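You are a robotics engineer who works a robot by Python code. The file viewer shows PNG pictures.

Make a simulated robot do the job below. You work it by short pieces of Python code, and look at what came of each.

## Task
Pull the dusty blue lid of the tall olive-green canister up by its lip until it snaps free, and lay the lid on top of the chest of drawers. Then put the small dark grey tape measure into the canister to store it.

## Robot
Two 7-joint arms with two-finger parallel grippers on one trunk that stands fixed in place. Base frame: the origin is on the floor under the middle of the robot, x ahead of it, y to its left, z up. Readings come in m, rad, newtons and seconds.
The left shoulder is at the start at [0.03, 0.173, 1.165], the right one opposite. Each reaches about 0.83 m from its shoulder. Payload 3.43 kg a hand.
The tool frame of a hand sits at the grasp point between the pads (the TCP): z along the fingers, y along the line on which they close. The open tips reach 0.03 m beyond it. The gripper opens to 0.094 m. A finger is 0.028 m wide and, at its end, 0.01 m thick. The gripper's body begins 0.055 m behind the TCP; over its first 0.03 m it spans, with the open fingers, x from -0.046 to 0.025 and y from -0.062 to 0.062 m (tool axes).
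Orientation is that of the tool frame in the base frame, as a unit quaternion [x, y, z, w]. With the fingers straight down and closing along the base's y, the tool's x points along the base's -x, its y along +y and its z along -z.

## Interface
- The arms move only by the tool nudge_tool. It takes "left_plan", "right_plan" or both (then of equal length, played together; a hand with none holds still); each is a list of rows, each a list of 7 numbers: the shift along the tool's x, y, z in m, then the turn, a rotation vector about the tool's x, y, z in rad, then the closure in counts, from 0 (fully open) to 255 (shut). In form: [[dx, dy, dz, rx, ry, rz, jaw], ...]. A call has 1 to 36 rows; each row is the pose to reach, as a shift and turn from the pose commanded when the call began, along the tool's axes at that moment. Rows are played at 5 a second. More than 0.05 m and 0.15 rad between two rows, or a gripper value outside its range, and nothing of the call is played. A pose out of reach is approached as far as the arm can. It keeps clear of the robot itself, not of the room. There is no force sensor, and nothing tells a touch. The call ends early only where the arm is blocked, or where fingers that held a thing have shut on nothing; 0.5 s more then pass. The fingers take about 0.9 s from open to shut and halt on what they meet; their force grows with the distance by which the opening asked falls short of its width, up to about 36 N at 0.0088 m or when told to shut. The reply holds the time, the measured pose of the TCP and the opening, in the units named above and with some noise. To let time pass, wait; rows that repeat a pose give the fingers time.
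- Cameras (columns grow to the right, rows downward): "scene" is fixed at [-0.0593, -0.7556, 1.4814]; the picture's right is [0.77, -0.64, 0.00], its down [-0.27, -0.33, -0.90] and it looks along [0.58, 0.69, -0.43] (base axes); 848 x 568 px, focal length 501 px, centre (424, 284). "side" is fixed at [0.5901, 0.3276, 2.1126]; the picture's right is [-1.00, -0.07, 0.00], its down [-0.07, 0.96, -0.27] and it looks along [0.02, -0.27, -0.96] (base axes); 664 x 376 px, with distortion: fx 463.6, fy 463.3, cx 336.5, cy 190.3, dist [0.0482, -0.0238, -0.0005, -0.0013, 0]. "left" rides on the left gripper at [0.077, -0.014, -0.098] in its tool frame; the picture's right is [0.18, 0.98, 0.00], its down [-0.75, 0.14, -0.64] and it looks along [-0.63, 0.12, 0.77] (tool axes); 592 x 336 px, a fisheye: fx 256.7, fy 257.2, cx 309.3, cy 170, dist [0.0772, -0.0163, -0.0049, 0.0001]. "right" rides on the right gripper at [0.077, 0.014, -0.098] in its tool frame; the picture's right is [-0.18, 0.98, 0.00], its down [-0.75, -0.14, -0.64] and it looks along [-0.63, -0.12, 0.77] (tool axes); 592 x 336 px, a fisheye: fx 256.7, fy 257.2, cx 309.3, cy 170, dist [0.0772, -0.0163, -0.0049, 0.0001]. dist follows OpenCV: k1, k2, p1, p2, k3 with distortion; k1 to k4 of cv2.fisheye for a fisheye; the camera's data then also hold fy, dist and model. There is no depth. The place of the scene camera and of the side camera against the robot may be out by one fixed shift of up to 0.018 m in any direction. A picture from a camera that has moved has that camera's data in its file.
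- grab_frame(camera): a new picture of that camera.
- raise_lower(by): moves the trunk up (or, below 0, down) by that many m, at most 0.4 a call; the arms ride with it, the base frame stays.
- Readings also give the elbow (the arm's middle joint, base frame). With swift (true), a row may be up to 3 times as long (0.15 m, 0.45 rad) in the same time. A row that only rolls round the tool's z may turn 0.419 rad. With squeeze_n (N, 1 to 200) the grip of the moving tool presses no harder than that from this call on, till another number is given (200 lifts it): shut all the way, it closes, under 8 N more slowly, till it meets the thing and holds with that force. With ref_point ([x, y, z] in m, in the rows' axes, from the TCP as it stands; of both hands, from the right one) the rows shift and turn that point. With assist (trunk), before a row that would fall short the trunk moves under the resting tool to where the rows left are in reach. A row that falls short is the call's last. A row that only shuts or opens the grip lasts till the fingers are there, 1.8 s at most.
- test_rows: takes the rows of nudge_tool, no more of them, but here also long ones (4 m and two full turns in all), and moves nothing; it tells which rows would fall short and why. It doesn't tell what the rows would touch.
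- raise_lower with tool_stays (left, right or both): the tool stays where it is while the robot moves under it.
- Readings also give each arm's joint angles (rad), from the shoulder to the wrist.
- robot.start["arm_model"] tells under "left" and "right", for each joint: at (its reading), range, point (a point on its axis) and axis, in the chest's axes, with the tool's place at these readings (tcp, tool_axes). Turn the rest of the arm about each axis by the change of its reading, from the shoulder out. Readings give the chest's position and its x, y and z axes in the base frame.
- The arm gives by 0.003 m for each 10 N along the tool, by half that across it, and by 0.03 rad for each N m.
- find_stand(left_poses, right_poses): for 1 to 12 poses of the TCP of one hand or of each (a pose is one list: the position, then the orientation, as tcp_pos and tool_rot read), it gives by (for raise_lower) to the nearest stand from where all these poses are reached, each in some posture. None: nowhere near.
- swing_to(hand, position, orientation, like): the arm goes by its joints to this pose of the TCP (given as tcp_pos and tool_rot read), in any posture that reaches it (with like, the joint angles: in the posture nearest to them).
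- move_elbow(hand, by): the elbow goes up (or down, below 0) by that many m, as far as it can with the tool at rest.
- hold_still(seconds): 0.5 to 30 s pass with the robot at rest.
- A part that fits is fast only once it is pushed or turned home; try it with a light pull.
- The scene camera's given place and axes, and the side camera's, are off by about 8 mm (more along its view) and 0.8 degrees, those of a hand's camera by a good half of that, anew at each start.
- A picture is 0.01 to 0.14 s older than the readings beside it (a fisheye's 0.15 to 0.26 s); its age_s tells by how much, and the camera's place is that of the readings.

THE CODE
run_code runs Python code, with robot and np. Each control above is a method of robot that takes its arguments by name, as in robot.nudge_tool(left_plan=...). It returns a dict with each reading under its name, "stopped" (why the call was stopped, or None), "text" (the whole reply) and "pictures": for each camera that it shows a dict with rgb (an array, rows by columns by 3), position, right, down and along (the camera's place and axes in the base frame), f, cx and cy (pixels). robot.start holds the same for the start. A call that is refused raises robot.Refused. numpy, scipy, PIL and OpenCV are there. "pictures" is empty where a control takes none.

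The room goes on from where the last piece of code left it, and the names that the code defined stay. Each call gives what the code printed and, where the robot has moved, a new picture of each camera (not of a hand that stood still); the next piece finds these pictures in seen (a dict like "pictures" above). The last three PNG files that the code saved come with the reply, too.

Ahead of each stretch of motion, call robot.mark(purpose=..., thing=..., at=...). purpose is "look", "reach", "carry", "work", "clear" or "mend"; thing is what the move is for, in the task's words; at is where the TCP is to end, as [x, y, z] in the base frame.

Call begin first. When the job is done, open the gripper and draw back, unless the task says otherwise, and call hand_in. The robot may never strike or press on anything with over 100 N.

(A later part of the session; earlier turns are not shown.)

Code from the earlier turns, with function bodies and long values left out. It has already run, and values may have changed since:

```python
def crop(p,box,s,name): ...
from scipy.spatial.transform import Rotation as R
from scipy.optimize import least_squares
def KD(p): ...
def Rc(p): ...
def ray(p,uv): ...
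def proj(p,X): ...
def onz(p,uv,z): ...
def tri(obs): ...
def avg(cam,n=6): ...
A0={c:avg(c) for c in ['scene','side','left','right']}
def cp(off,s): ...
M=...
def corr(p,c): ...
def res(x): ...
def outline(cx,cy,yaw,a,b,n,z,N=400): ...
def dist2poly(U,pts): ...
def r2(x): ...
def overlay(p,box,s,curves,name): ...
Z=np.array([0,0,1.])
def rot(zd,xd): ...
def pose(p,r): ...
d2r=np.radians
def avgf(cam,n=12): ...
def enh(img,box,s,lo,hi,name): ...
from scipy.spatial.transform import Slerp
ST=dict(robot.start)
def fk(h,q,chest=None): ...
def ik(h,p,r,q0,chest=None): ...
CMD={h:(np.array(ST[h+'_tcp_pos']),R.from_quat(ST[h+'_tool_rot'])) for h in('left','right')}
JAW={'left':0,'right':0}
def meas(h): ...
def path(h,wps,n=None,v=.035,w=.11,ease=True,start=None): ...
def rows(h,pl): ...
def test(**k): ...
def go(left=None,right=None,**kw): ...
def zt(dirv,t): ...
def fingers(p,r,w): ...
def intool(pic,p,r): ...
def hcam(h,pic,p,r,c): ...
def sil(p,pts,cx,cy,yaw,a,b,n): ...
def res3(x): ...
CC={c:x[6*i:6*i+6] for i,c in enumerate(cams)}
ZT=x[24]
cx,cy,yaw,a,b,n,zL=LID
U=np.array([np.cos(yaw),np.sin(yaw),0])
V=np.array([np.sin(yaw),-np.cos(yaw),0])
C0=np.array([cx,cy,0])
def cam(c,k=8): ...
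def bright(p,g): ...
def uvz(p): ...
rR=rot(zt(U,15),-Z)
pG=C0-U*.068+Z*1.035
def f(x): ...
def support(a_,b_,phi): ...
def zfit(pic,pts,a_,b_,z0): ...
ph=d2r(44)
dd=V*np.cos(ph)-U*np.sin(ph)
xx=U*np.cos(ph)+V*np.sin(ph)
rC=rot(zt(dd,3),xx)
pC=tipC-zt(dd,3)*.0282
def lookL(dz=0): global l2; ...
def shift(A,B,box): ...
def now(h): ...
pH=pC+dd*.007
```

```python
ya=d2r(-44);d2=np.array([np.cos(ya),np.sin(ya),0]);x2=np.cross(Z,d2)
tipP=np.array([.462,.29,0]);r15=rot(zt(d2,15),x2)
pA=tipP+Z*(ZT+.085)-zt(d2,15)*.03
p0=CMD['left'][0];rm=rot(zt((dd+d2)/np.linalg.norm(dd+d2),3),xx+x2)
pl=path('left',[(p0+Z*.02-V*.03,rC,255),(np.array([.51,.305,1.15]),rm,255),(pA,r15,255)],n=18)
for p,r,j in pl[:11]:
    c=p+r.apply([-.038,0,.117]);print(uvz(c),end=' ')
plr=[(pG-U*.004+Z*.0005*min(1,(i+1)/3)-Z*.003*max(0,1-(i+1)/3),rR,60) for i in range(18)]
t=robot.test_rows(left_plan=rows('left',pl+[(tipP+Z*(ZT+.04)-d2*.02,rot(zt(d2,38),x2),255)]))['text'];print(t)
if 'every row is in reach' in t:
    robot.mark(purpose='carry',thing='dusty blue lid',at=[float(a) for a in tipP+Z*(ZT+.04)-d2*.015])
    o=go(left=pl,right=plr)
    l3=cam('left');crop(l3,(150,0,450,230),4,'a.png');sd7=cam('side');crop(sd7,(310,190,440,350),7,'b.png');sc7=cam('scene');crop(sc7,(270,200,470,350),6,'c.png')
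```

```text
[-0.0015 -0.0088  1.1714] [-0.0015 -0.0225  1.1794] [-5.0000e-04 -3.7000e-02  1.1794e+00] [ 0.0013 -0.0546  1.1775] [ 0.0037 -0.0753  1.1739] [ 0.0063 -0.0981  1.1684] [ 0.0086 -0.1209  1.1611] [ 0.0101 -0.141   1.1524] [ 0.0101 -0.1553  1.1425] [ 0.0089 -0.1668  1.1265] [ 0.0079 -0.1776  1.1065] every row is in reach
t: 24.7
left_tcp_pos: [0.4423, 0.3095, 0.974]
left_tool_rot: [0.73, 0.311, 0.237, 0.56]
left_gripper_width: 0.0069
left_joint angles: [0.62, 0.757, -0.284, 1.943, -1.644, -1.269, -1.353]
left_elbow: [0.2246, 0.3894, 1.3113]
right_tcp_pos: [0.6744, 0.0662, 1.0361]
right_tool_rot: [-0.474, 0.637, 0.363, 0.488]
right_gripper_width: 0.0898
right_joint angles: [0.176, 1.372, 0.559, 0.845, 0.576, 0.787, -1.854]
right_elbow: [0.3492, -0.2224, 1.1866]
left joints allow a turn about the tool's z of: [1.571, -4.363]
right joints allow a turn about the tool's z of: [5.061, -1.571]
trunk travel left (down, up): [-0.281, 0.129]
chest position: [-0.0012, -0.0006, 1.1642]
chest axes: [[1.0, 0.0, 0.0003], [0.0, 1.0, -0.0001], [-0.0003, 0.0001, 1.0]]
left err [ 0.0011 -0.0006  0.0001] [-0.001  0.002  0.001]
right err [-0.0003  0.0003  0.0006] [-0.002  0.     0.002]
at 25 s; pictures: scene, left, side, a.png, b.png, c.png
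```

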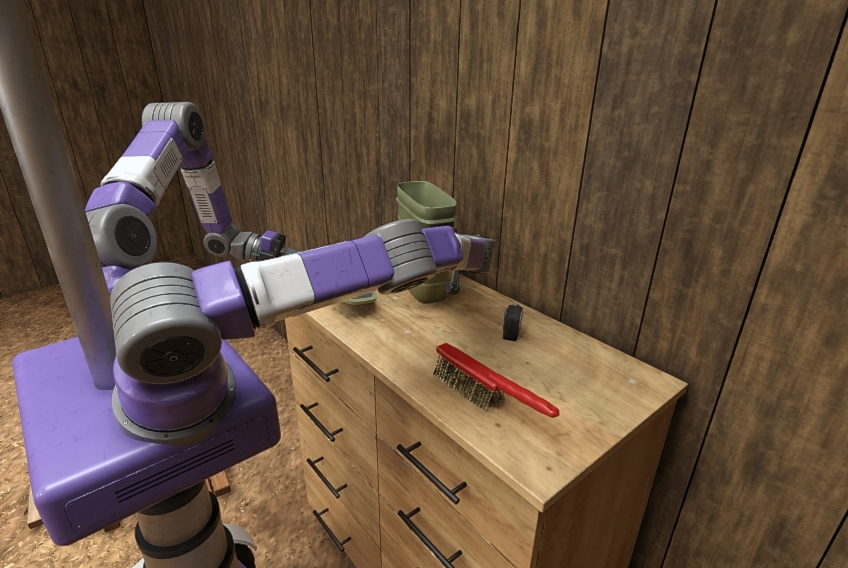

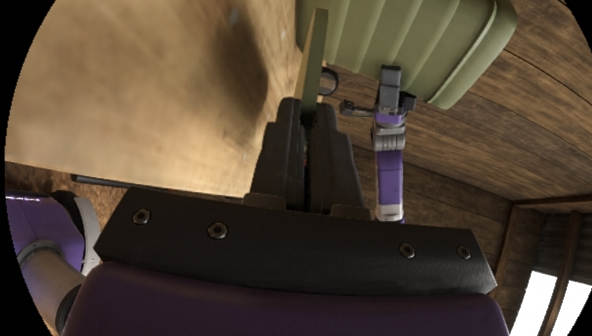

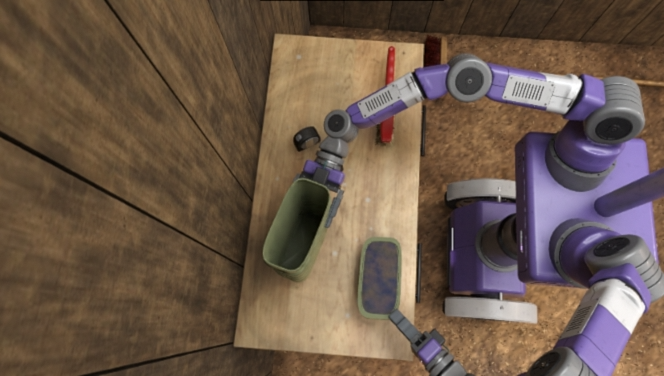

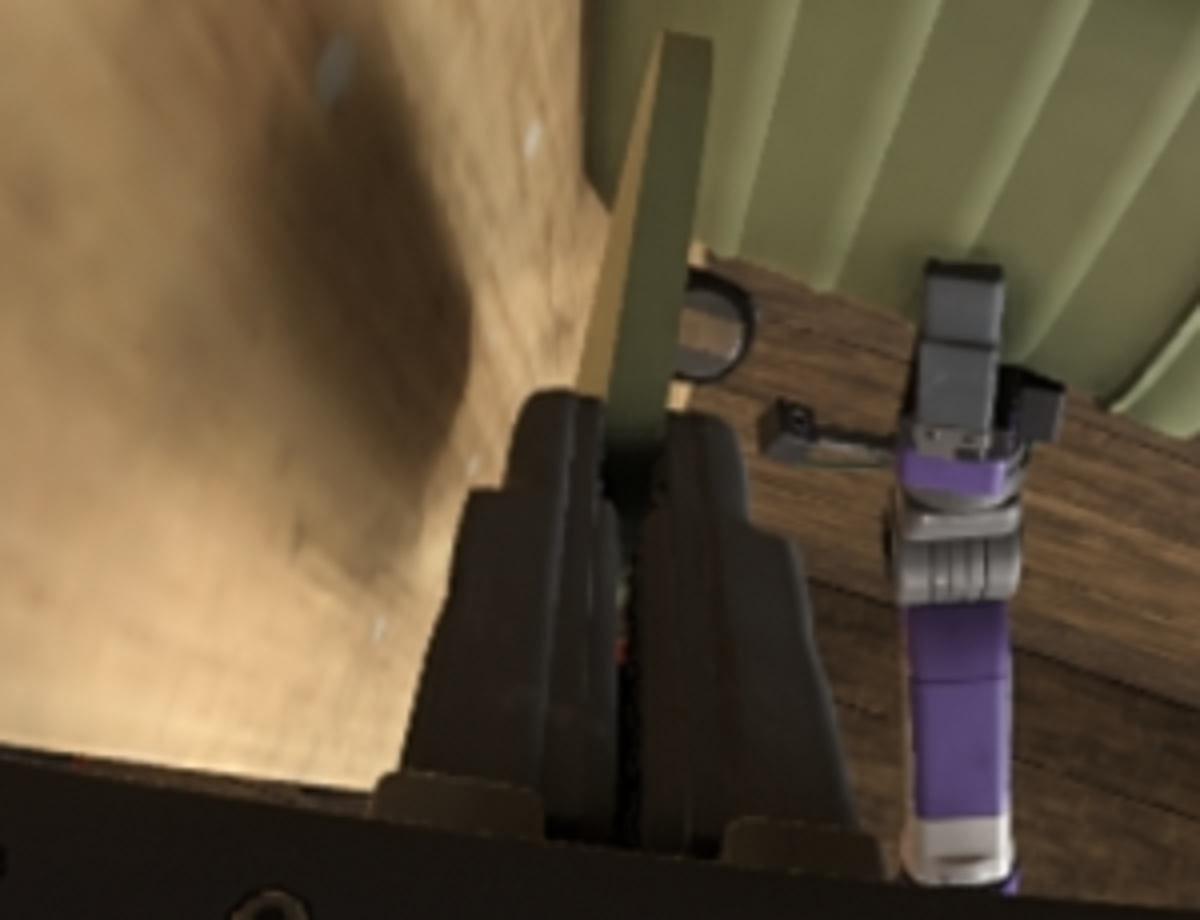

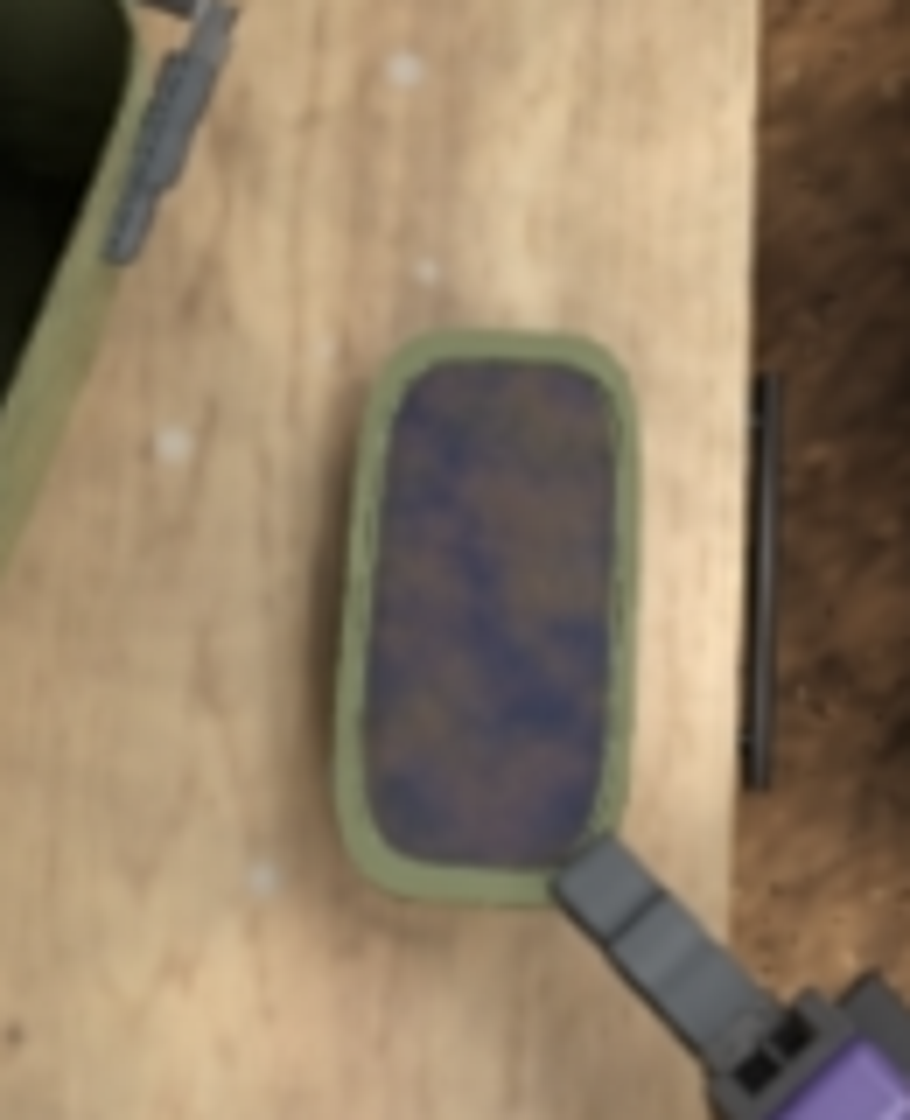

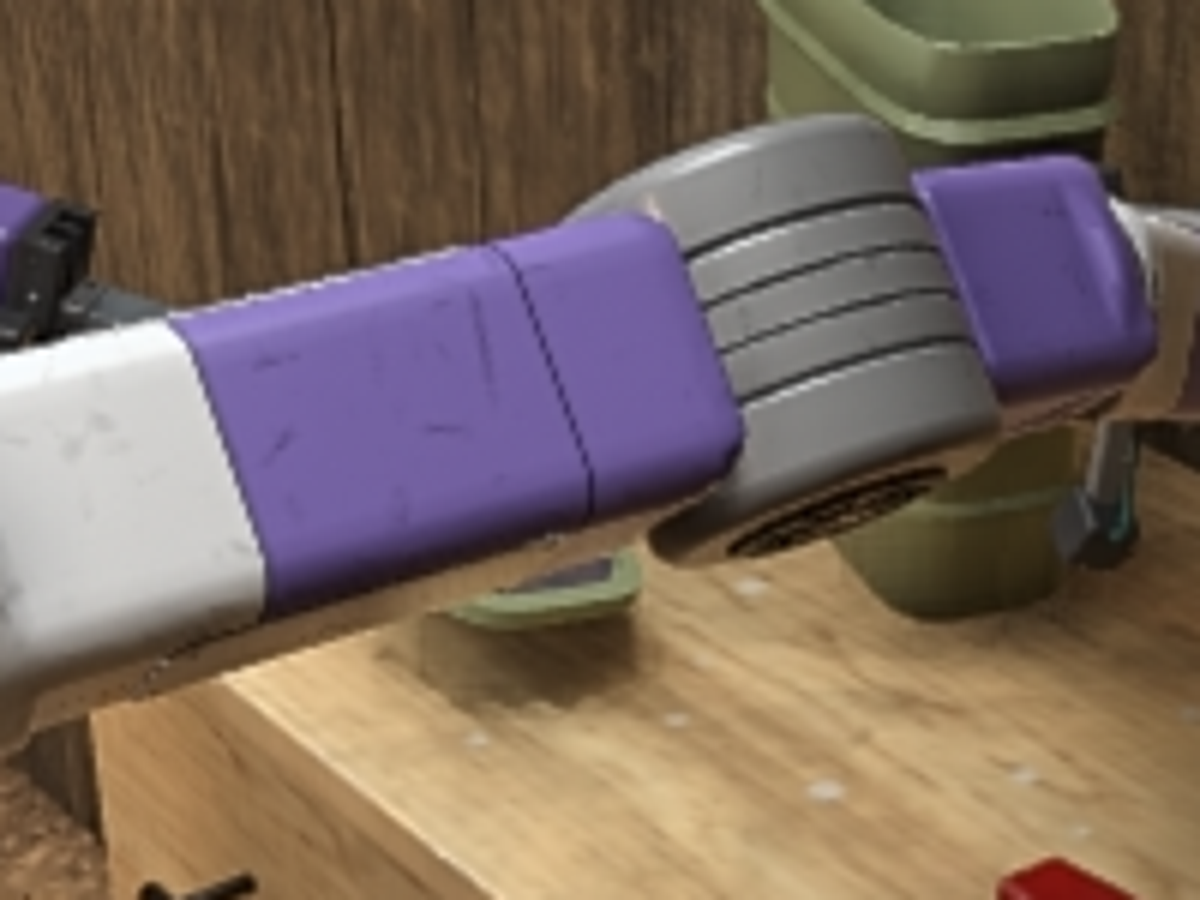

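```python
mL=cp((150,0),4);mS=cp((310,190),7);mC=cp((270,200),6)
sdc=corr(A0['side'],CC['side'])
for nm,uv in (('S5',mL(335,68)),('S4',mL(533,140)),('S8',mL(379,628)),('S2',mL(472,464))): print(nm,tri([(l3,uv),(sdc,M[nm]['side'])]))
print(ZT,now('left')[0])
pS=np.array([mS(*q) for q in[(470,329),(560,332),(615,360),(637,430),(638,600),(631,760),(480,905),(400,895),(345,850),(334,760),(345,570),(365,410),(400,352)]])
pCc=np.array([mC(*q) for q in[(470,623),(510,631),(570,622),(620,610)]])
p,r=meas('left');O0=outline(0,0,0,a,b,n,0)
def lidpose(x):
    B=R.from_matrix(np.c_[[np.cos(ph),0,-np.sin(ph)],[-np.sin(ph),0,-np.cos(ph)],[0,1,0]])
    Rl=R.from_rotvec(x[:3]);c=Rl.apply([-.038+x[3],.004,.087+x[4]])+[0,0,.03]
    return c,Rl*B
def f(x):
    c,Rl=lidpose(x);top=p+r.apply(c+Rl.apply(O0));bot=p+r.apply(c+Rl.apply(O0-Z*.008))
    return np.r_[dist2poly(proj(sd7,top),pS),dist2poly(proj(sc7,bot),pCc),dist2poly(proj(l3,top),np.array([mL(712,42),mL(698,200),mL(672,380)])),dist2poly(proj(l3,bot),np.array([mL(664,32),mL(640,200),mL(608,385),mL(580,380),mL(612,220)]))]
t=least_squares(f,np.zeros(5),x_scale=.01);print(t.x.round(4),t.fun.round(1));LH=lidpose(t.x)
bot=p+r.apply(LH[0]+LH[1].apply(O0-Z*.008));low=bot[bot[:,2].argmin()];print(low,low[2]-ZT,'overlap',.03-(LH[0]+LH[1].apply(O0))[:,2].min())
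```

```text
S5 (array([0.539 , 0.2654, 0.8793]), [0.0007, 0.0007])
S4 (array([0.6115, 0.1481, 0.8792]), [0.0002, 0.0002])
S8 (array([0.4501, 0.1096, 0.8788]), [0.0001, 0.0001])
S2 (array([ 0.5381, -0.0096,  0.8531]), [0.0065, 0.0065])
0.8811190360918394 [0.43959109 0.30929505 0.97407869]
[-0.0032 -0.0063  0.0042 -0.0003 -0.0029] [0.  0.2 0.2 0.1 0.3 0.4 0.2 0.1 0.2 0.2 0.5 0.3 0.7 0.2 0.4 0.2 0.3 0.
 0.1 0.3 0.  0.3 0.3 0.5 0.5]
[0.52934104 0.11259633 0.91661377] 0.03549473499695743 overlap 0.009796723660799603
at 25 s; pictures: none, as the robot has not moved
```

```python
ZT=.880
pB=pA-Z*.038
o=go(left=path('left',[(pB,r15,255)],n=5)+[(pB,r15,195)])
def look3():
    crop(cam('left'),(150,0,450,230),4,'a.png');crop(cam('side'),(310,190,440,350),7,'b.png')
look3()
```

```text
t: 26.3
left_tcp_pos: [0.4414, 0.3108, 0.9361]
left_tool_rot: [0.73, 0.31, 0.237, 0.561]
left_gripper_width: 0.0216
left_joint angles: [0.653, 0.866, -0.272, 1.883, -1.627, -1.279, -1.407]
left_elbow: [0.2358, 0.3954, 1.276]
right_tcp_pos: [0.6744, 0.0661, 1.0361]
right_tool_rot: [-0.474, 0.638, 0.362, 0.488]
right_gripper_width: 0.0898
right_joint angles: [0.176, 1.374, 0.559, 0.845, 0.576, 0.787, -1.854]
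right_elbow: [0.3492, -0.2224, 1.1866]
left joints allow a turn about the tool's z of: [1.571, -4.363]
trunk travel left (down, up): [-0.281, 0.129]
chest position: [-0.0012, -0.0007, 1.1642]
chest axes: [[1.0, 0.0, 0.0003], [0.0, 1.0, -0.0001], [-0.0003, 0.0001, 1.0]]
left err [0.0002 0.0007 0.0002] [-0.002  0.001 -0.001]
at 26 s; pictures: scene, left, side, a.png, b.png
```

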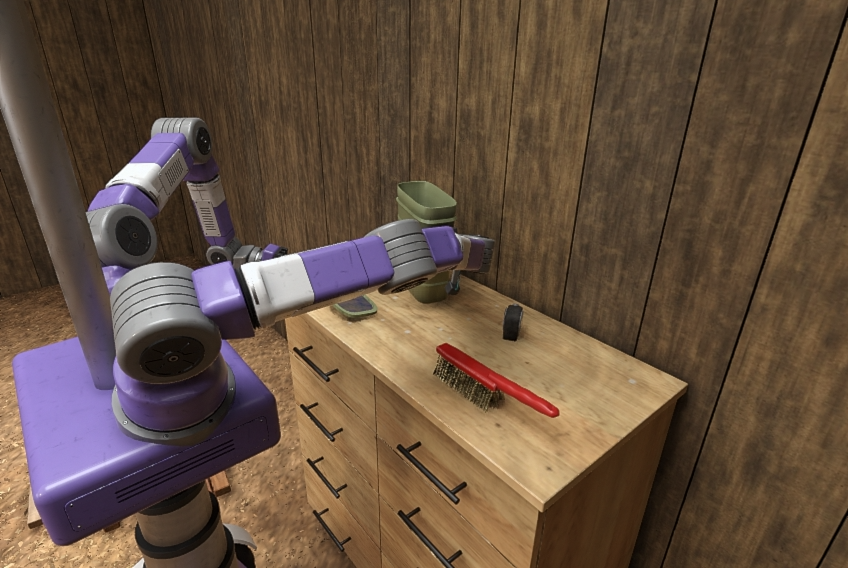

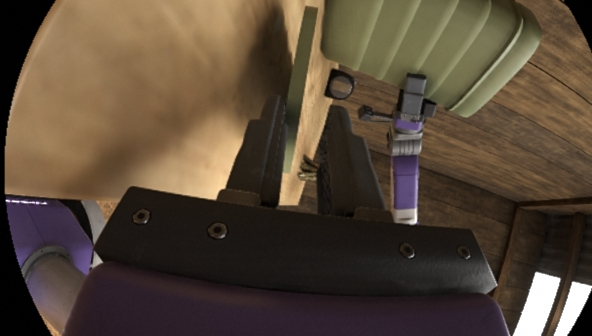

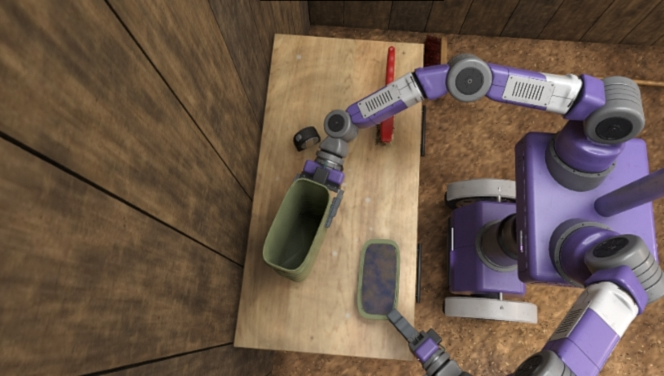

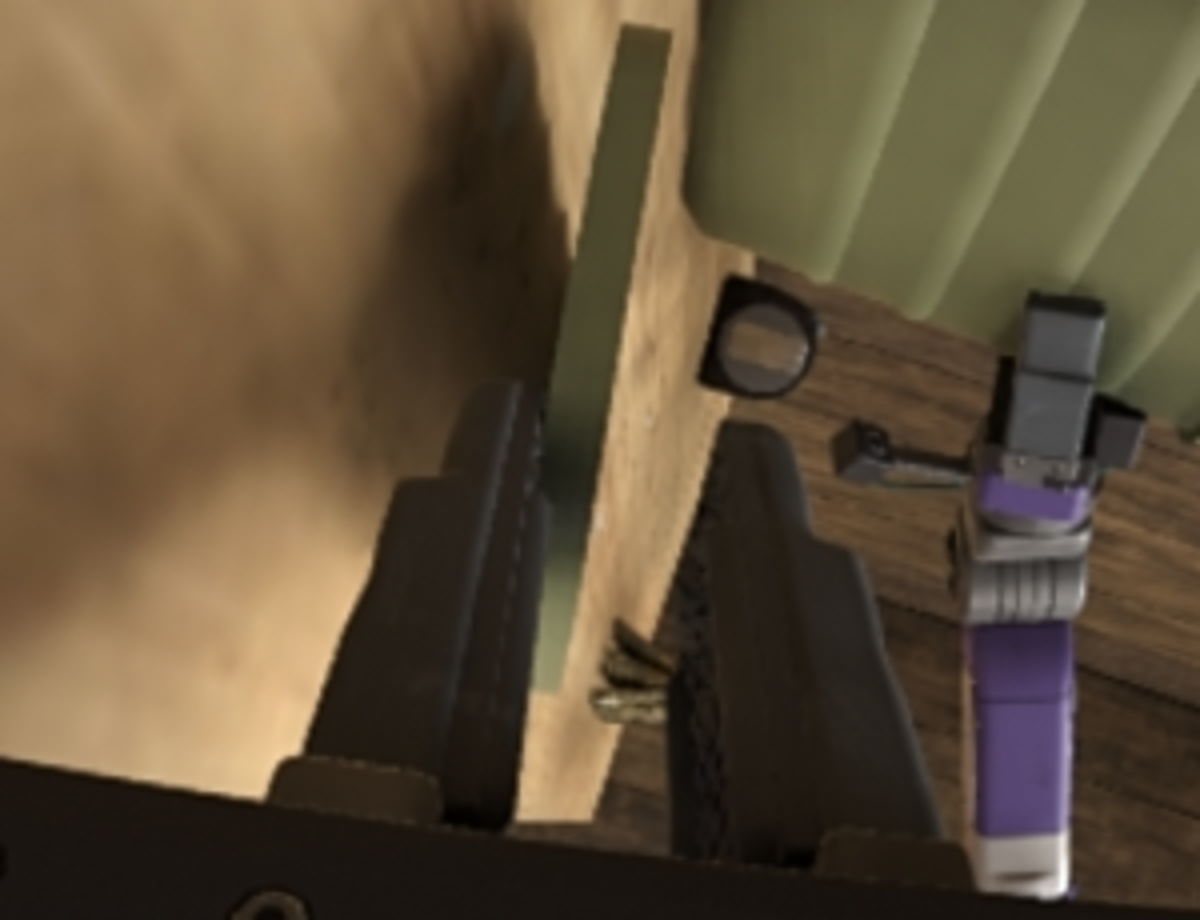

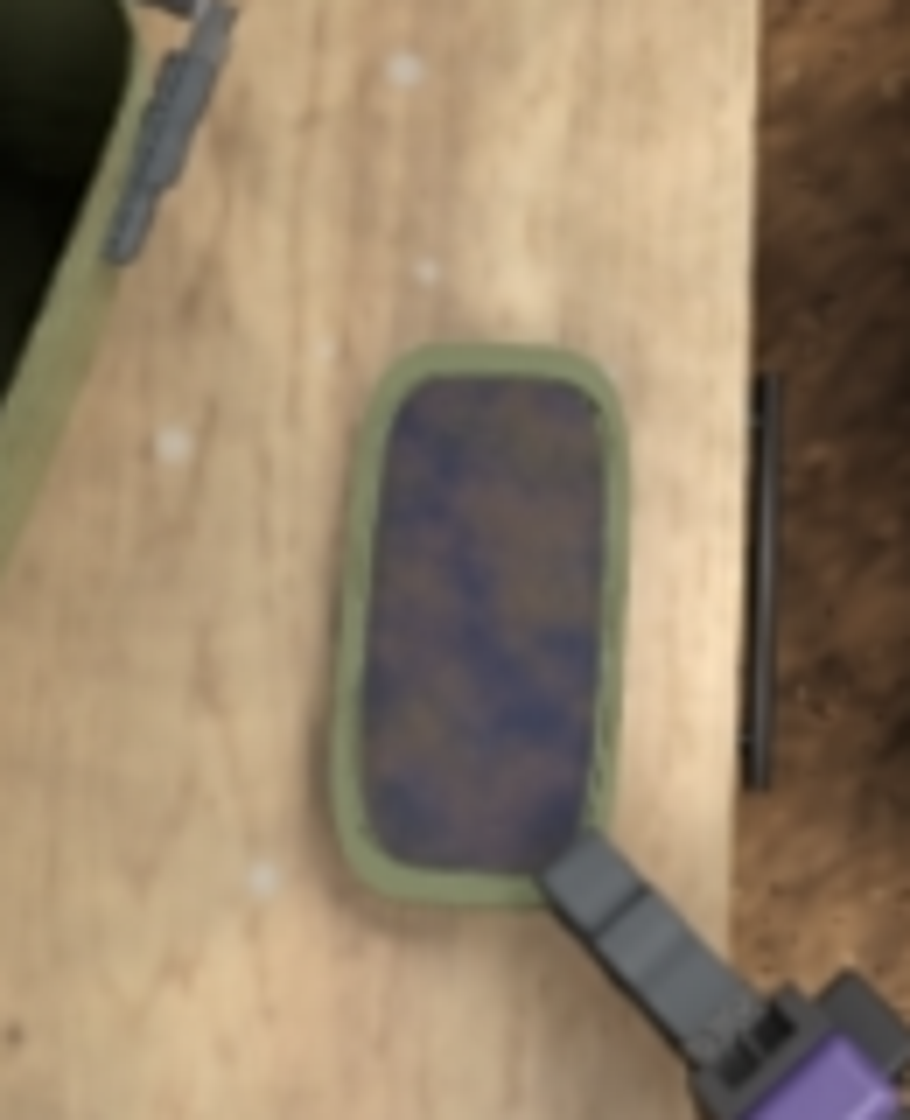

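```python
cpt=np.array([0,-.012,.021]);c0=pB+r15.apply(cpt);r36=rot(zt(d2,36),x2)
zc=ZT+.0035+(r36.apply(cpt)-r36.apply([0,-.022,.03]))[2];print(c0[2]-ZT,zc-ZT)
pl=[]
for s in np.linspace(0,1,7)[1:]:
    r=rot(zt(d2,15+21*s),x2);c=c0-d2*.002*s+Z*(zc-c0[2])*s;p=c-r.apply(cpt);pl.append((p,r,195))
    print([round((p+r.apply(k))[2]-ZT,4) for k in([0,-.022,.03],[0,-.029,.008],[0,-.056,-.055])])
pD=pl[-1][0]
o=go(left=pl)
robot.mark(purpose='clear',thing='dusty blue lid',at=[float(a) for a in pD-d2*.03+Z*.002])
if not o['stopped']:
    o=go(left=[(pD-d2*.008,r36,195),(pD-d2*.018,r36,195),(pD-d2*.03+Z*.002,r36,195)])
look3()
```

```text
0.03885729758229317 0.0168802372143817
[np.float64(0.0229), np.float64(0.0232), np.float64(0.0176)]
[np.float64(0.0189), np.float64(0.0206), np.float64(0.0192)]
[np.float64(0.015), np.float64(0.0181), np.float64(0.0209)]
[np.float64(0.0111), np.float64(0.0156), np.float64(0.0226)]
[np.float64(0.0073), np.float64(0.0132), np.float64(0.0243)]
[np.float64(0.0035), np.float64(0.0108), np.float64(0.026)]
t: 28.0
left_tcp_pos: [0.4445, 0.3064, 0.9182]
left_tool_rot: [0.82, 0.346, 0.178, 0.419]
left_gripper_width: 0.0216
left_joint angles: [0.459, 0.764, -0.368, 1.955, -1.639, -0.929, -1.292]
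left_elbow: [0.2459, 0.3587, 1.3193]
right_tcp_pos: [0.6744, 0.0661, 1.0361]
right_tool_rot: [-0.474, 0.638, 0.362, 0.488]
right_gripper_width: 0.0898
right_joint angles: [0.176, 1.374, 0.559, 0.845, 0.576, 0.787, -1.854]
right_elbow: [0.3492, -0.2224, 1.1866]
left joints allow a turn about the tool's z of: [1.745, -4.189]
trunk travel left (down, up): [-0.281, 0.129]
chest position: [-0.0012, -0.0007, 1.1642]
chest axes: [[1.0, 0.0, 0.0003], [0.0, 1.0, -0.0001], [-0.0003, 0.0001, 1.0]]
left err [-0.0004 -0.0001 -0.0007] [-0.001 -0.004 -0.003]
t: 29.1
left_tcp_pos: [0.4215, 0.328, 0.9208]
left_tool_rot: [0.819, 0.347, 0.178, 0.42]
left_gripper_width: 0.0216
left_joint angles: [0.508, 0.742, -0.4, 1.969, -1.693, -0.977, -1.304]
left_elbow: [0.235, 0.369, 1.3199]
right_tcp_pos: [0.6745, 0.066, 1.0361]
right_tool_rot: [-0.474, 0.638, 0.362, 0.488]
right_gripper_width: 0.0898
right_joint angles: [0.176, 1.374, 0.559, 0.845, 0.576, 0.787, -1.854]
right_elbow: [0.3492, -0.2224, 1.1866]
left joints allow a turn about the tool's z of: [1.745, -4.189]
trunk travel left (down, up): [-0.281, 0.129]
chest position: [-0.0011, -0.0008, 1.1642]
chest axes: [[1.0, 0.0, 0.0002], [0.0, 1.0, 0.0], [-0.0002, 0.0, 1.0]]
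left err [-0.0018  0.0007 -0.0001] [-0.004 -0.004 -0.001]
at 29 s; pictures: scene, left, side, a.png, b.png
```

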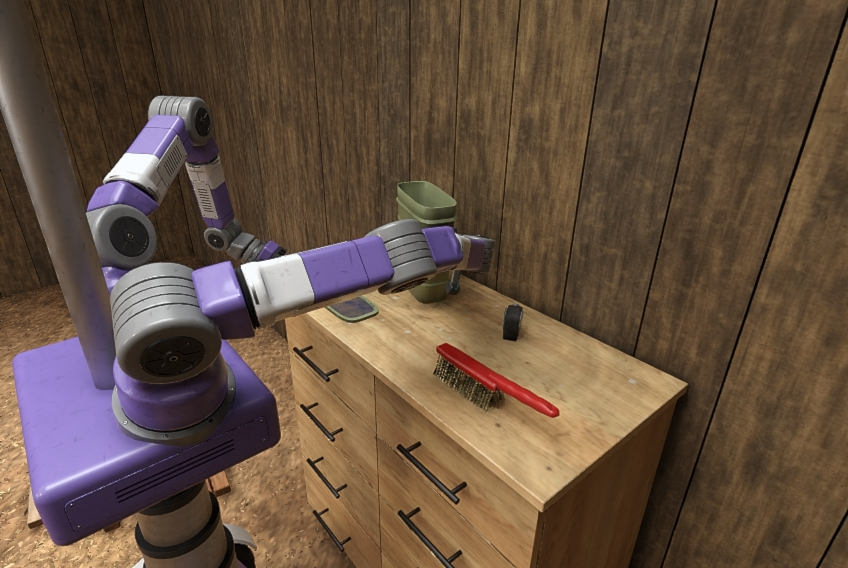

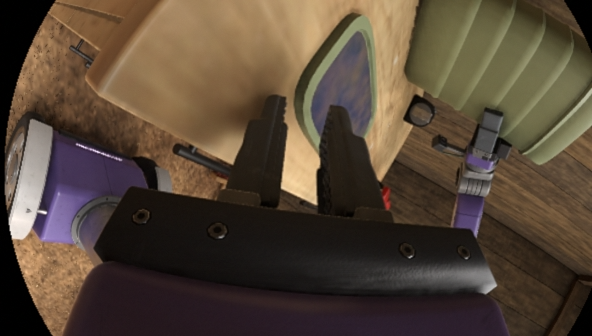

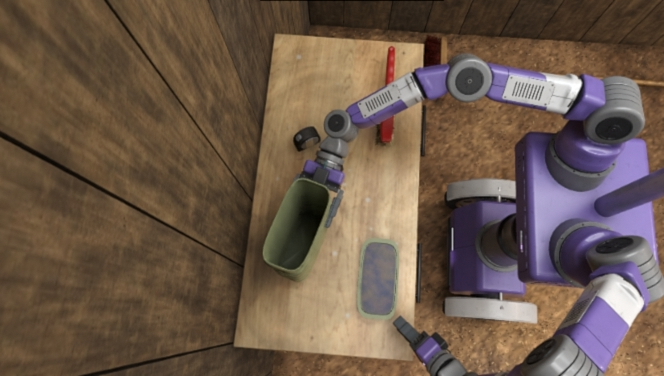

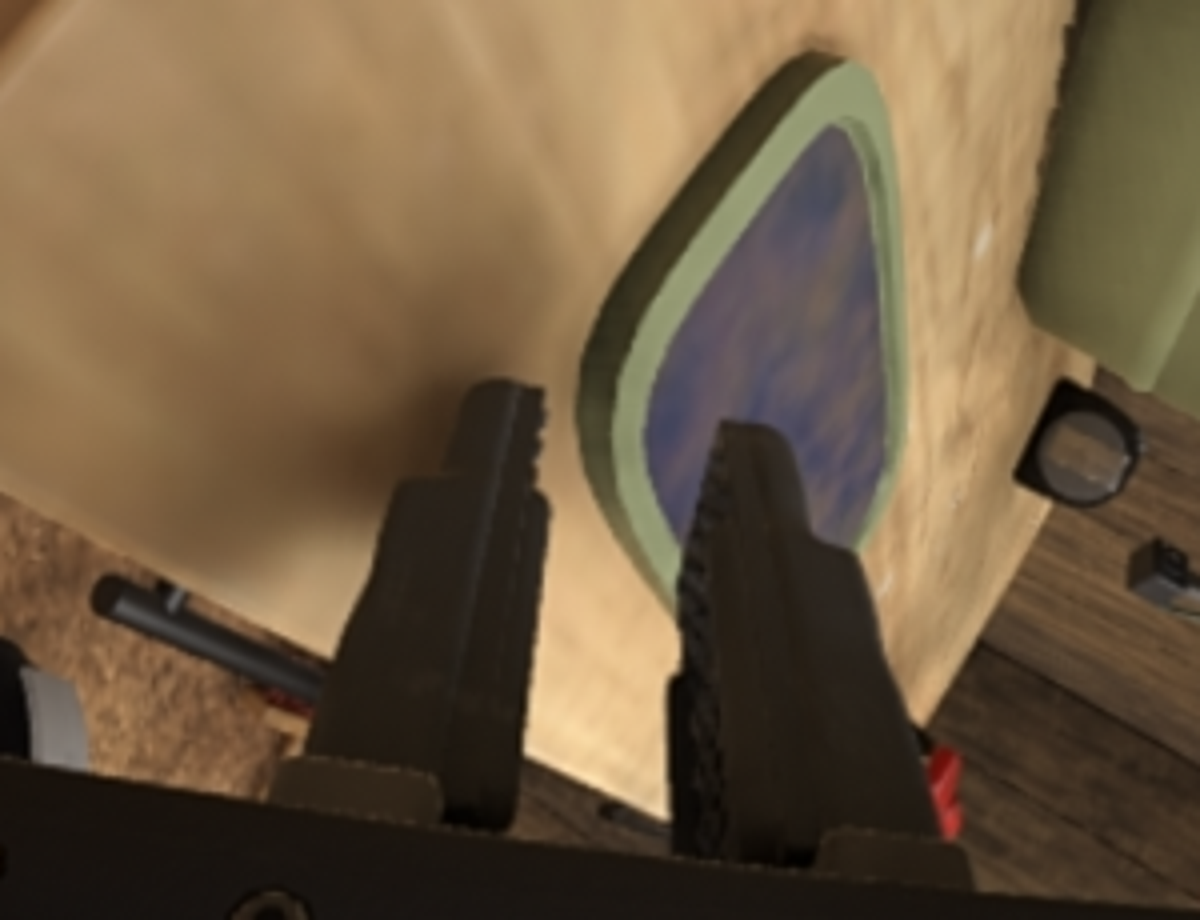

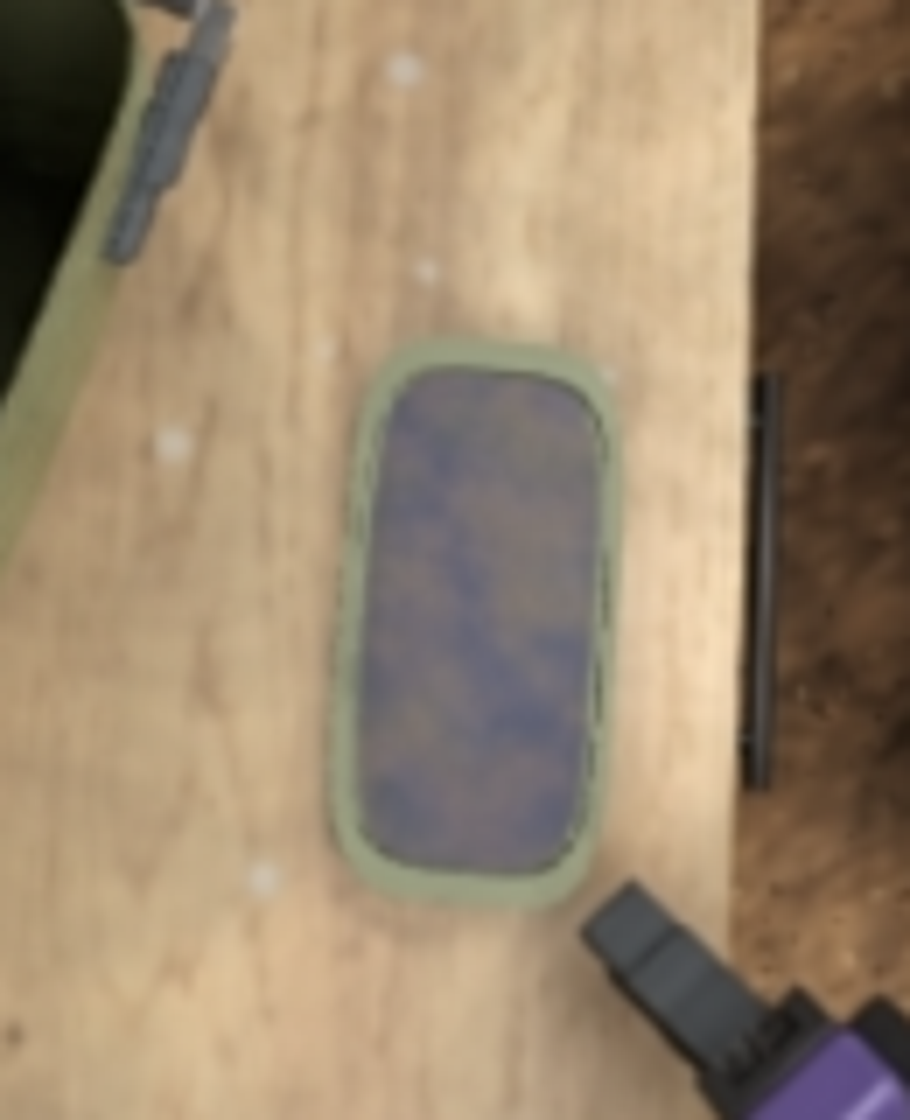

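```python
l5=cam('left',12);sd8=cam('side',12);sc8=cam('scene',12)
crop(l5,(395,85,445,135),16,'a.png');crop(sd8,(285,117,329,161),18,'b.png');crop(sc8,(488,297,538,347),16,'c.png')
```

```text
at 29 s; pictures: a.png, b.png, c.png
```

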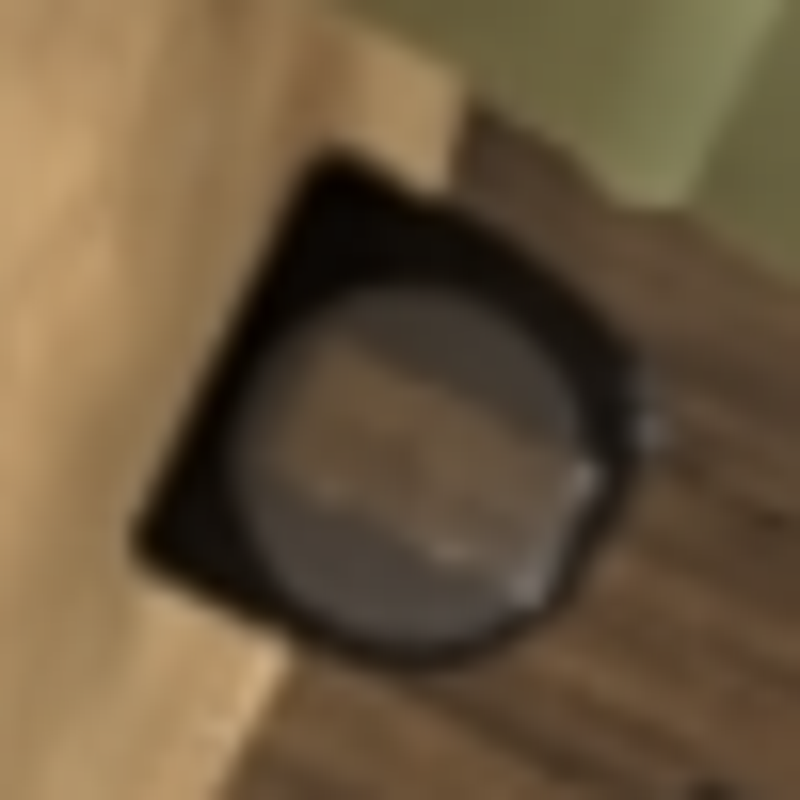

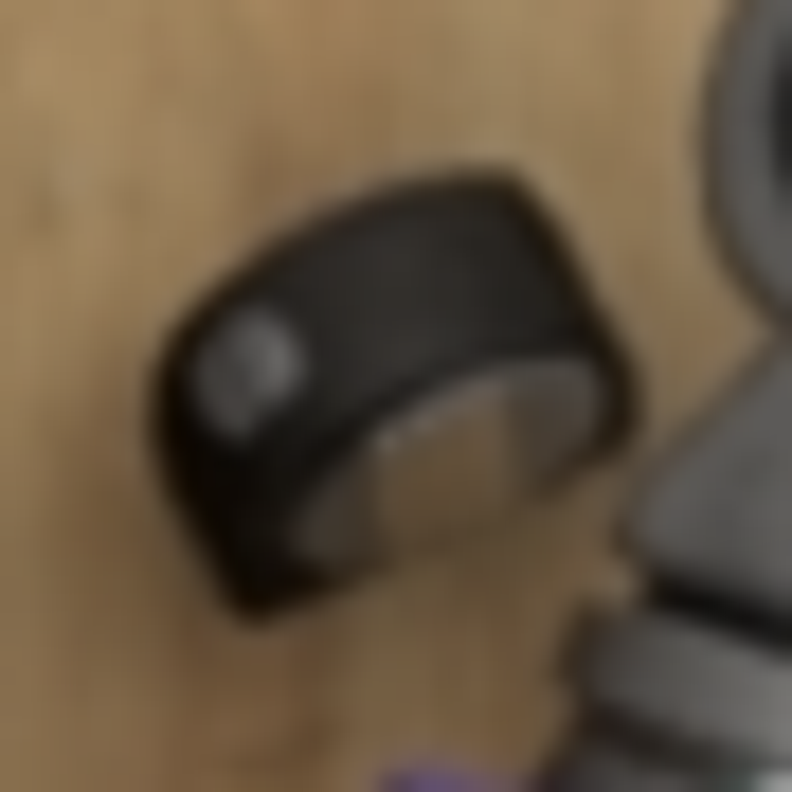

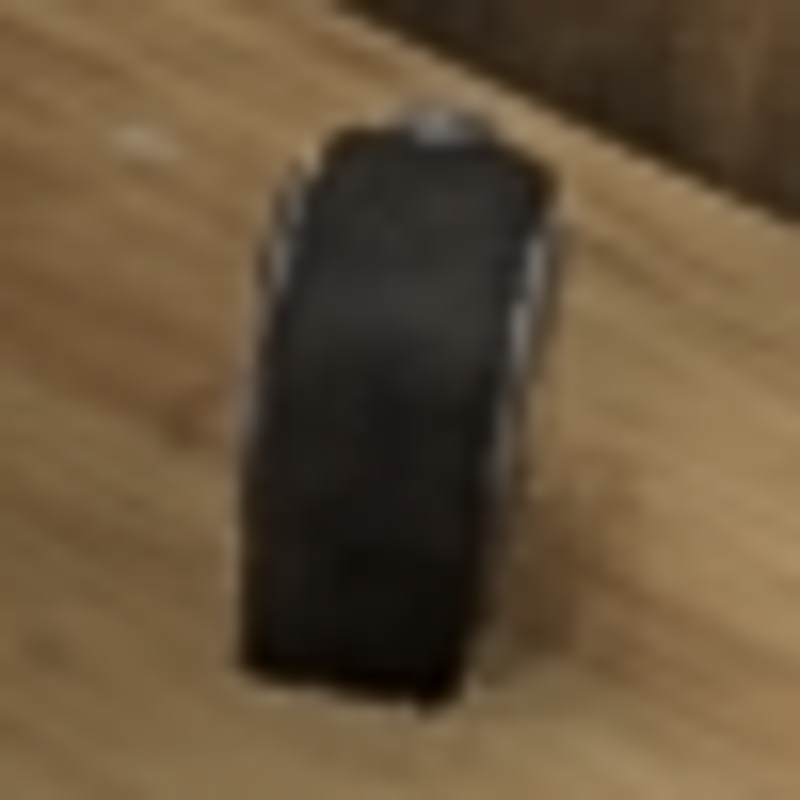

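```python
from scipy.spatial import ConvexHull
tL=cp((395,85),16);tS=cp((285,117),18);tC=cp((488,297),16)
TP=[(l5,[tL(*q) for q in[(325,145),(230,340),(132,540),(250,630),(400,675),(560,610),(640,470),(600,310),(470,215)]],.4),
(sd8,[tS(*q) for q in[(510,168),(400,178),(280,235),(180,320),(145,410),(190,540),(250,628),(400,565),(600,465),(638,400),(575,265)]],1),
(sc8,[tC(*q) for q in[(240,675),(340,695),(450,705),(480,560),(525,370),(558,200),(490,143),(350,128),(290,220),(255,400),(243,550)]],1)]
def tape(x):
    tx,ty,al,L,W,H=x;t=np.linspace(0,np.pi,20);pr=np.r_[np.c_[L/2*np.cos(t),H-L/2+L/2*np.sin(t)],[[-L/2,0],[L/2,0]]]
    e=np.array([np.cos(al),np.sin(al),0]);w=np.cross(Z,e)
    return np.array([[tx,ty,.881]+e*u+Z*v+w*s*W/2 for s in(1,-1) for u,v in pr])
def f(x):
    T=tape(x);out=[]
    for p,pts,w in TP:
        Uv=proj(p,T);h=ConvexHull(Uv).vertices;out+=list(w*np.array(dist2poly(Uv[np.r_[h,h[0]]],np.array(pts))))
    return out
t=least_squares(f,[.695,-.16,.6,.062,.032,.062],x_scale=[.01,.01,.1,.01,.01,.01]);print(t.x.round(4),np.round(t.fun,1));TAPE=t.x
al=TAPE[2];E=np.array([np.cos(al),np.sin(al),0]);TC=np.array([TAPE[0],TAPE[1],.881+TAPE[5]/2])
for tl in (45,55,60,65,70):
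    r=rot(zt(E,tl),-E);q,e,er=ik('right',TC-zt(E,tl)*.022,r,ST['right_joint angles']);print('pick',tl,q.round(2),round(e,4))
for yw in (73,55,35,15,-17):
  for tl in (45,55,60,65,70):
    e_=np.array([np.cos(d2r(yw)),np.sin(d2r(yw)),0]);r=rot(zt(e_,tl),-e_);q,e,er=ik('right',C0-U*.035+Z*1.11,r,ST['right_joint angles']);print('in',yw,tl,q.round(2),round(e,4))
```

```text
[ 0.7133 -0.1572  0.5704  0.0681  0.0301  0.0683] [0.3 0.2 0.1 0.2 0.1 0.4 0.3 0.1 0.2 0.4 0.5 0.3 0.1 0.1 0.2 0.3 0.3 0.3
 0.2 0.1 0.4 0.7 0.3 1.  0.3 0.7 0.1 0.3 0.2 0.4 0.2]
pick 45 [ 0.19  1.13  0.04  1.14  0.65  0.32 -1.44] 0.0
pick 55 [ 0.03  1.18 -0.21  0.98  0.48  0.53 -1.08] 0.0
pick 60 [-0.01  1.23 -0.27  0.86  0.37  0.65 -0.93] 0.0
pick 65 [-0.01  1.29 -0.28  0.71  0.25  0.79 -0.79] 0.0
pick 70 [ 0.01  1.41 -0.23  0.44  0.1   1.   -0.68] 0.0
in 73 45 [-0.23  1.4   0.2   0.23  0.15  1.19 -1.11] 0.0082
in 73 55 [-0.28  1.39  0.14  0.23  0.04  1.25 -1.02] 0.0202
in 73 60 [-0.31  1.38  0.1   0.23  0.01  1.28 -0.98] 0.0267
in 73 65 [-0.34  1.38  0.05  0.23 -0.03  1.32 -0.95] 0.0336
in 73 70 [-0.36  1.38  0.01  0.23 -0.06  1.36 -0.92] 0.0407
in 55 45 [-0.32  1.15 -0.05  0.77  0.32  0.74 -0.91] 0.0
in 55 55 [-0.34  1.39 -0.03  0.23  0.08  1.15 -0.7 ] 0.0016
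in 55 60 [-0.36  1.38 -0.03  0.23  0.01  1.2  -0.66] 0.011
in 55 65 [-0.38  1.38 -0.07  0.23 -0.01  1.25 -0.63] 0.0206
in 55 70 [-0.4   1.38 -0.12  0.23 -0.01  1.3  -0.6 ] 0.0304
in 35 45 [-0.56  1.09 -0.42  1.    0.49  0.49 -0.61] 0.0
in 35 55 [-0.51  1.21 -0.35  0.68  0.2   0.82 -0.35] 0.0
in 35 60 [-0.43  1.4  -0.19  0.23 -0.01  1.14 -0.25] 0.0004
in 35 65 [-0.43  1.39 -0.14  0.23 -0.09  1.21 -0.23] 0.012
in 35 70 [-0.44  1.39 -0.17  0.23 -0.08  1.27 -0.22] 0.0237
in 15 45 [-0.81  1.22 -0.84  1.02  0.58  0.47 -0.14] 0.0
in 15 55 [-0.65  1.25 -0.61  0.7   0.21  0.8   0.09] 0.0
in 15 60 [-0.52  1.37 -0.38  0.34 -0.03  1.07  0.17] 0.0
in 15 65 [-0.49  1.41 -0.32  0.23 -0.08  1.2   0.16] 0.0111
in 15 70 [-0.49  1.41 -0.31  0.23 -0.07  1.27  0.16] 0.023
in -17 45 [-0.37  1.41  0.79  0.58  1.35 -1.25 -1.91] 0.0
in -17 55 [-0.46  1.5   0.9   0.23  1.47 -1.32 -2.19] 0.0086
in -17 60 [-0.46  1.48  0.76  0.23  1.68 -1.34 -2.23] 0.0169
in -17 65 [-0.58  1.45 -0.64  0.23  0.02  1.28  0.76] 0.0254
in -17 70 [-0.56  1.44 -0.59  0.23  0.04  1.32  0.74] 0.0342
at 29 s; pictures: none, as the robot has not moved
```

```python
rT=rot(zt(E,50),-E);pT=TC-zt(E,50)*.034;pTp=pT-zt(E,50)*.06
p0=CMD['right'][0];pL0=CMD['left'][0]
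JAW['right']=0
plR=path('right',[(p0-zt(U,15)*.075,rR,0)],n=5,ease=False)
plR+=path('right',[(np.array([.635,-.115,1.055]),Slerp([0,1],R.concatenate([rR,rT]))(.6),40),(pTp,rT,80)],n=10,start=(plR[-1][0],rR),ease=True)
plL=path('left',[(pL0-d2*.02+Z*.05,r36,170),(np.array([.37,.37,1.06]),r36,0)],n=15)
e70=np.array([np.cos(d2r(70)),np.sin(d2r(70)),0]);rIn=rot(zt(e70,42),-e70)
t=robot.test_rows(left_plan=rows('left',plL+plL[-1:]*4),right_plan=rows('right',plR+[(pT,rT,80),(np.array([.66,-.1,1.2]),rIn,80),(C0-U*.05+Z*1.22,rIn,80),(C0-U*.04+Z*1.133,rIn,80)]))['text'];print(t)
t=robot.test_rows(left_plan=rows('left',plL+plL[-1:]),right_plan=rows('right',plR+[(pT,rT,80)]))['text'];print(t)
if 'every row is in reach' in t:
    robot.mark(purpose='clear',thing='tall olive-green canister',at=[float(a) for a in plR[4][0]])
    o=go(right=[(p0,rR,0)])
    if ST['right_gripper_width']>.093:
        robot.mark(purpose='reach',thing='small dark grey tape measure',at=[float(a) for a in pT])
        o=go(left=plL,right=plR)
        r5=cam('right');p,r=meas('right');T=tape(TAPE)
        overlay(r5,(180,0,440,230),4,[T[:22],T[22:]]+fingers(p-r.apply([0,0,.0018]),r,ST['right_gripper_width']+.0016),'a.png')
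        cur=[outline(cx,cy,yaw,a*.957,b*.957,n,1.143)]
        overlay(cam('side'),(250,170,340,290),8,cur,'b.png');overlay(cam('scene'),(385,170,470,315),7,cur,'c.png')
```

```text
right hand would fall short: row 18, 19 (row 18: the arm is stretched; short by 0.054 m and 0.0 rad; another posture of the arm reaches the last pose; with assist the robot looks for a place from which the rows are in reach)
every row is in reach
t: 29.8
left_tcp_pos: [0.4228, 0.3263, 0.9201]
left_tool_rot: [0.82, 0.346, 0.177, 0.42]
left_gripper_width: 0.0216
left_joint angles: [0.506, 0.742, -0.4, 1.967, -1.693, -0.976, -1.302]
left_elbow: [0.235, 0.369, 1.3199]
right_tcp_pos: [0.6745, 0.0658, 1.0356]
right_tool_rot: [-0.473, 0.638, 0.362, 0.488]
right_gripper_width: 0.0939
right_joint angles: [0.178, 1.372, 0.559, 0.848, 0.576, 0.785, -1.854]
right_elbow: [0.3492, -0.2224, 1.1866]
right joints allow a turn about the tool's z of: [5.061, -1.571]
trunk travel left (down, up): [-0.281, 0.129]
chest position: [-0.0009, -0.0008, 1.1642]
chest axes: [[1.0, 0.0, 0.0], [0.0, 1.0, 0.0], [0.0, 0.0, 1.0]]
right err [-0.0002 -0.0001  0.0001] [-0.003  0.001 -0.001]
t: 33.3
left_tcp_pos: [0.3697, 0.3693, 1.0595]
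left_tool_rot: [0.82, 0.349, 0.178, 0.417]
left_gripper_width: 0.0937
left_joint angles: [0.442, 0.316, -0.553, 2.058, -2.059, -1.077, -0.967]
left_elbow: [0.1405, 0.3431, 1.4183]
right_tcp_pos: [0.6622, -0.1896, 0.9873]
right_tool_rot: [-0.265, 0.902, 0.095, 0.328]
right_gripper_width: 0.0641
right_joint angles: [0.143, 0.908, -0.042, 1.344, 0.513, 0.374, -1.265]
right_elbow: [0.3038, -0.2724, 1.3111]
left joints allow a turn about the tool's z of: [2.094, -4.014]
right joints allow a turn about the tool's z of: [4.712, -2.793]
trunk travel left (down, up): [-0.281, 0.129]
chest position: [-0.0009, -0.0007, 1.1642]
chest axes: [[1.0, 0.0, 0.0], [0.0, 1.0, -0.0001], [0.0, 0.0001, 1.0]]
left err [-0.0003 -0.0007 -0.0005] [0.001 0.    0.002]
right err [-0.0003  0.0003  0.0001] [-0.003 -0.     0.   ]
at 33 s; pictures: scene, right, left, side, a.png, b.png, c.png
```

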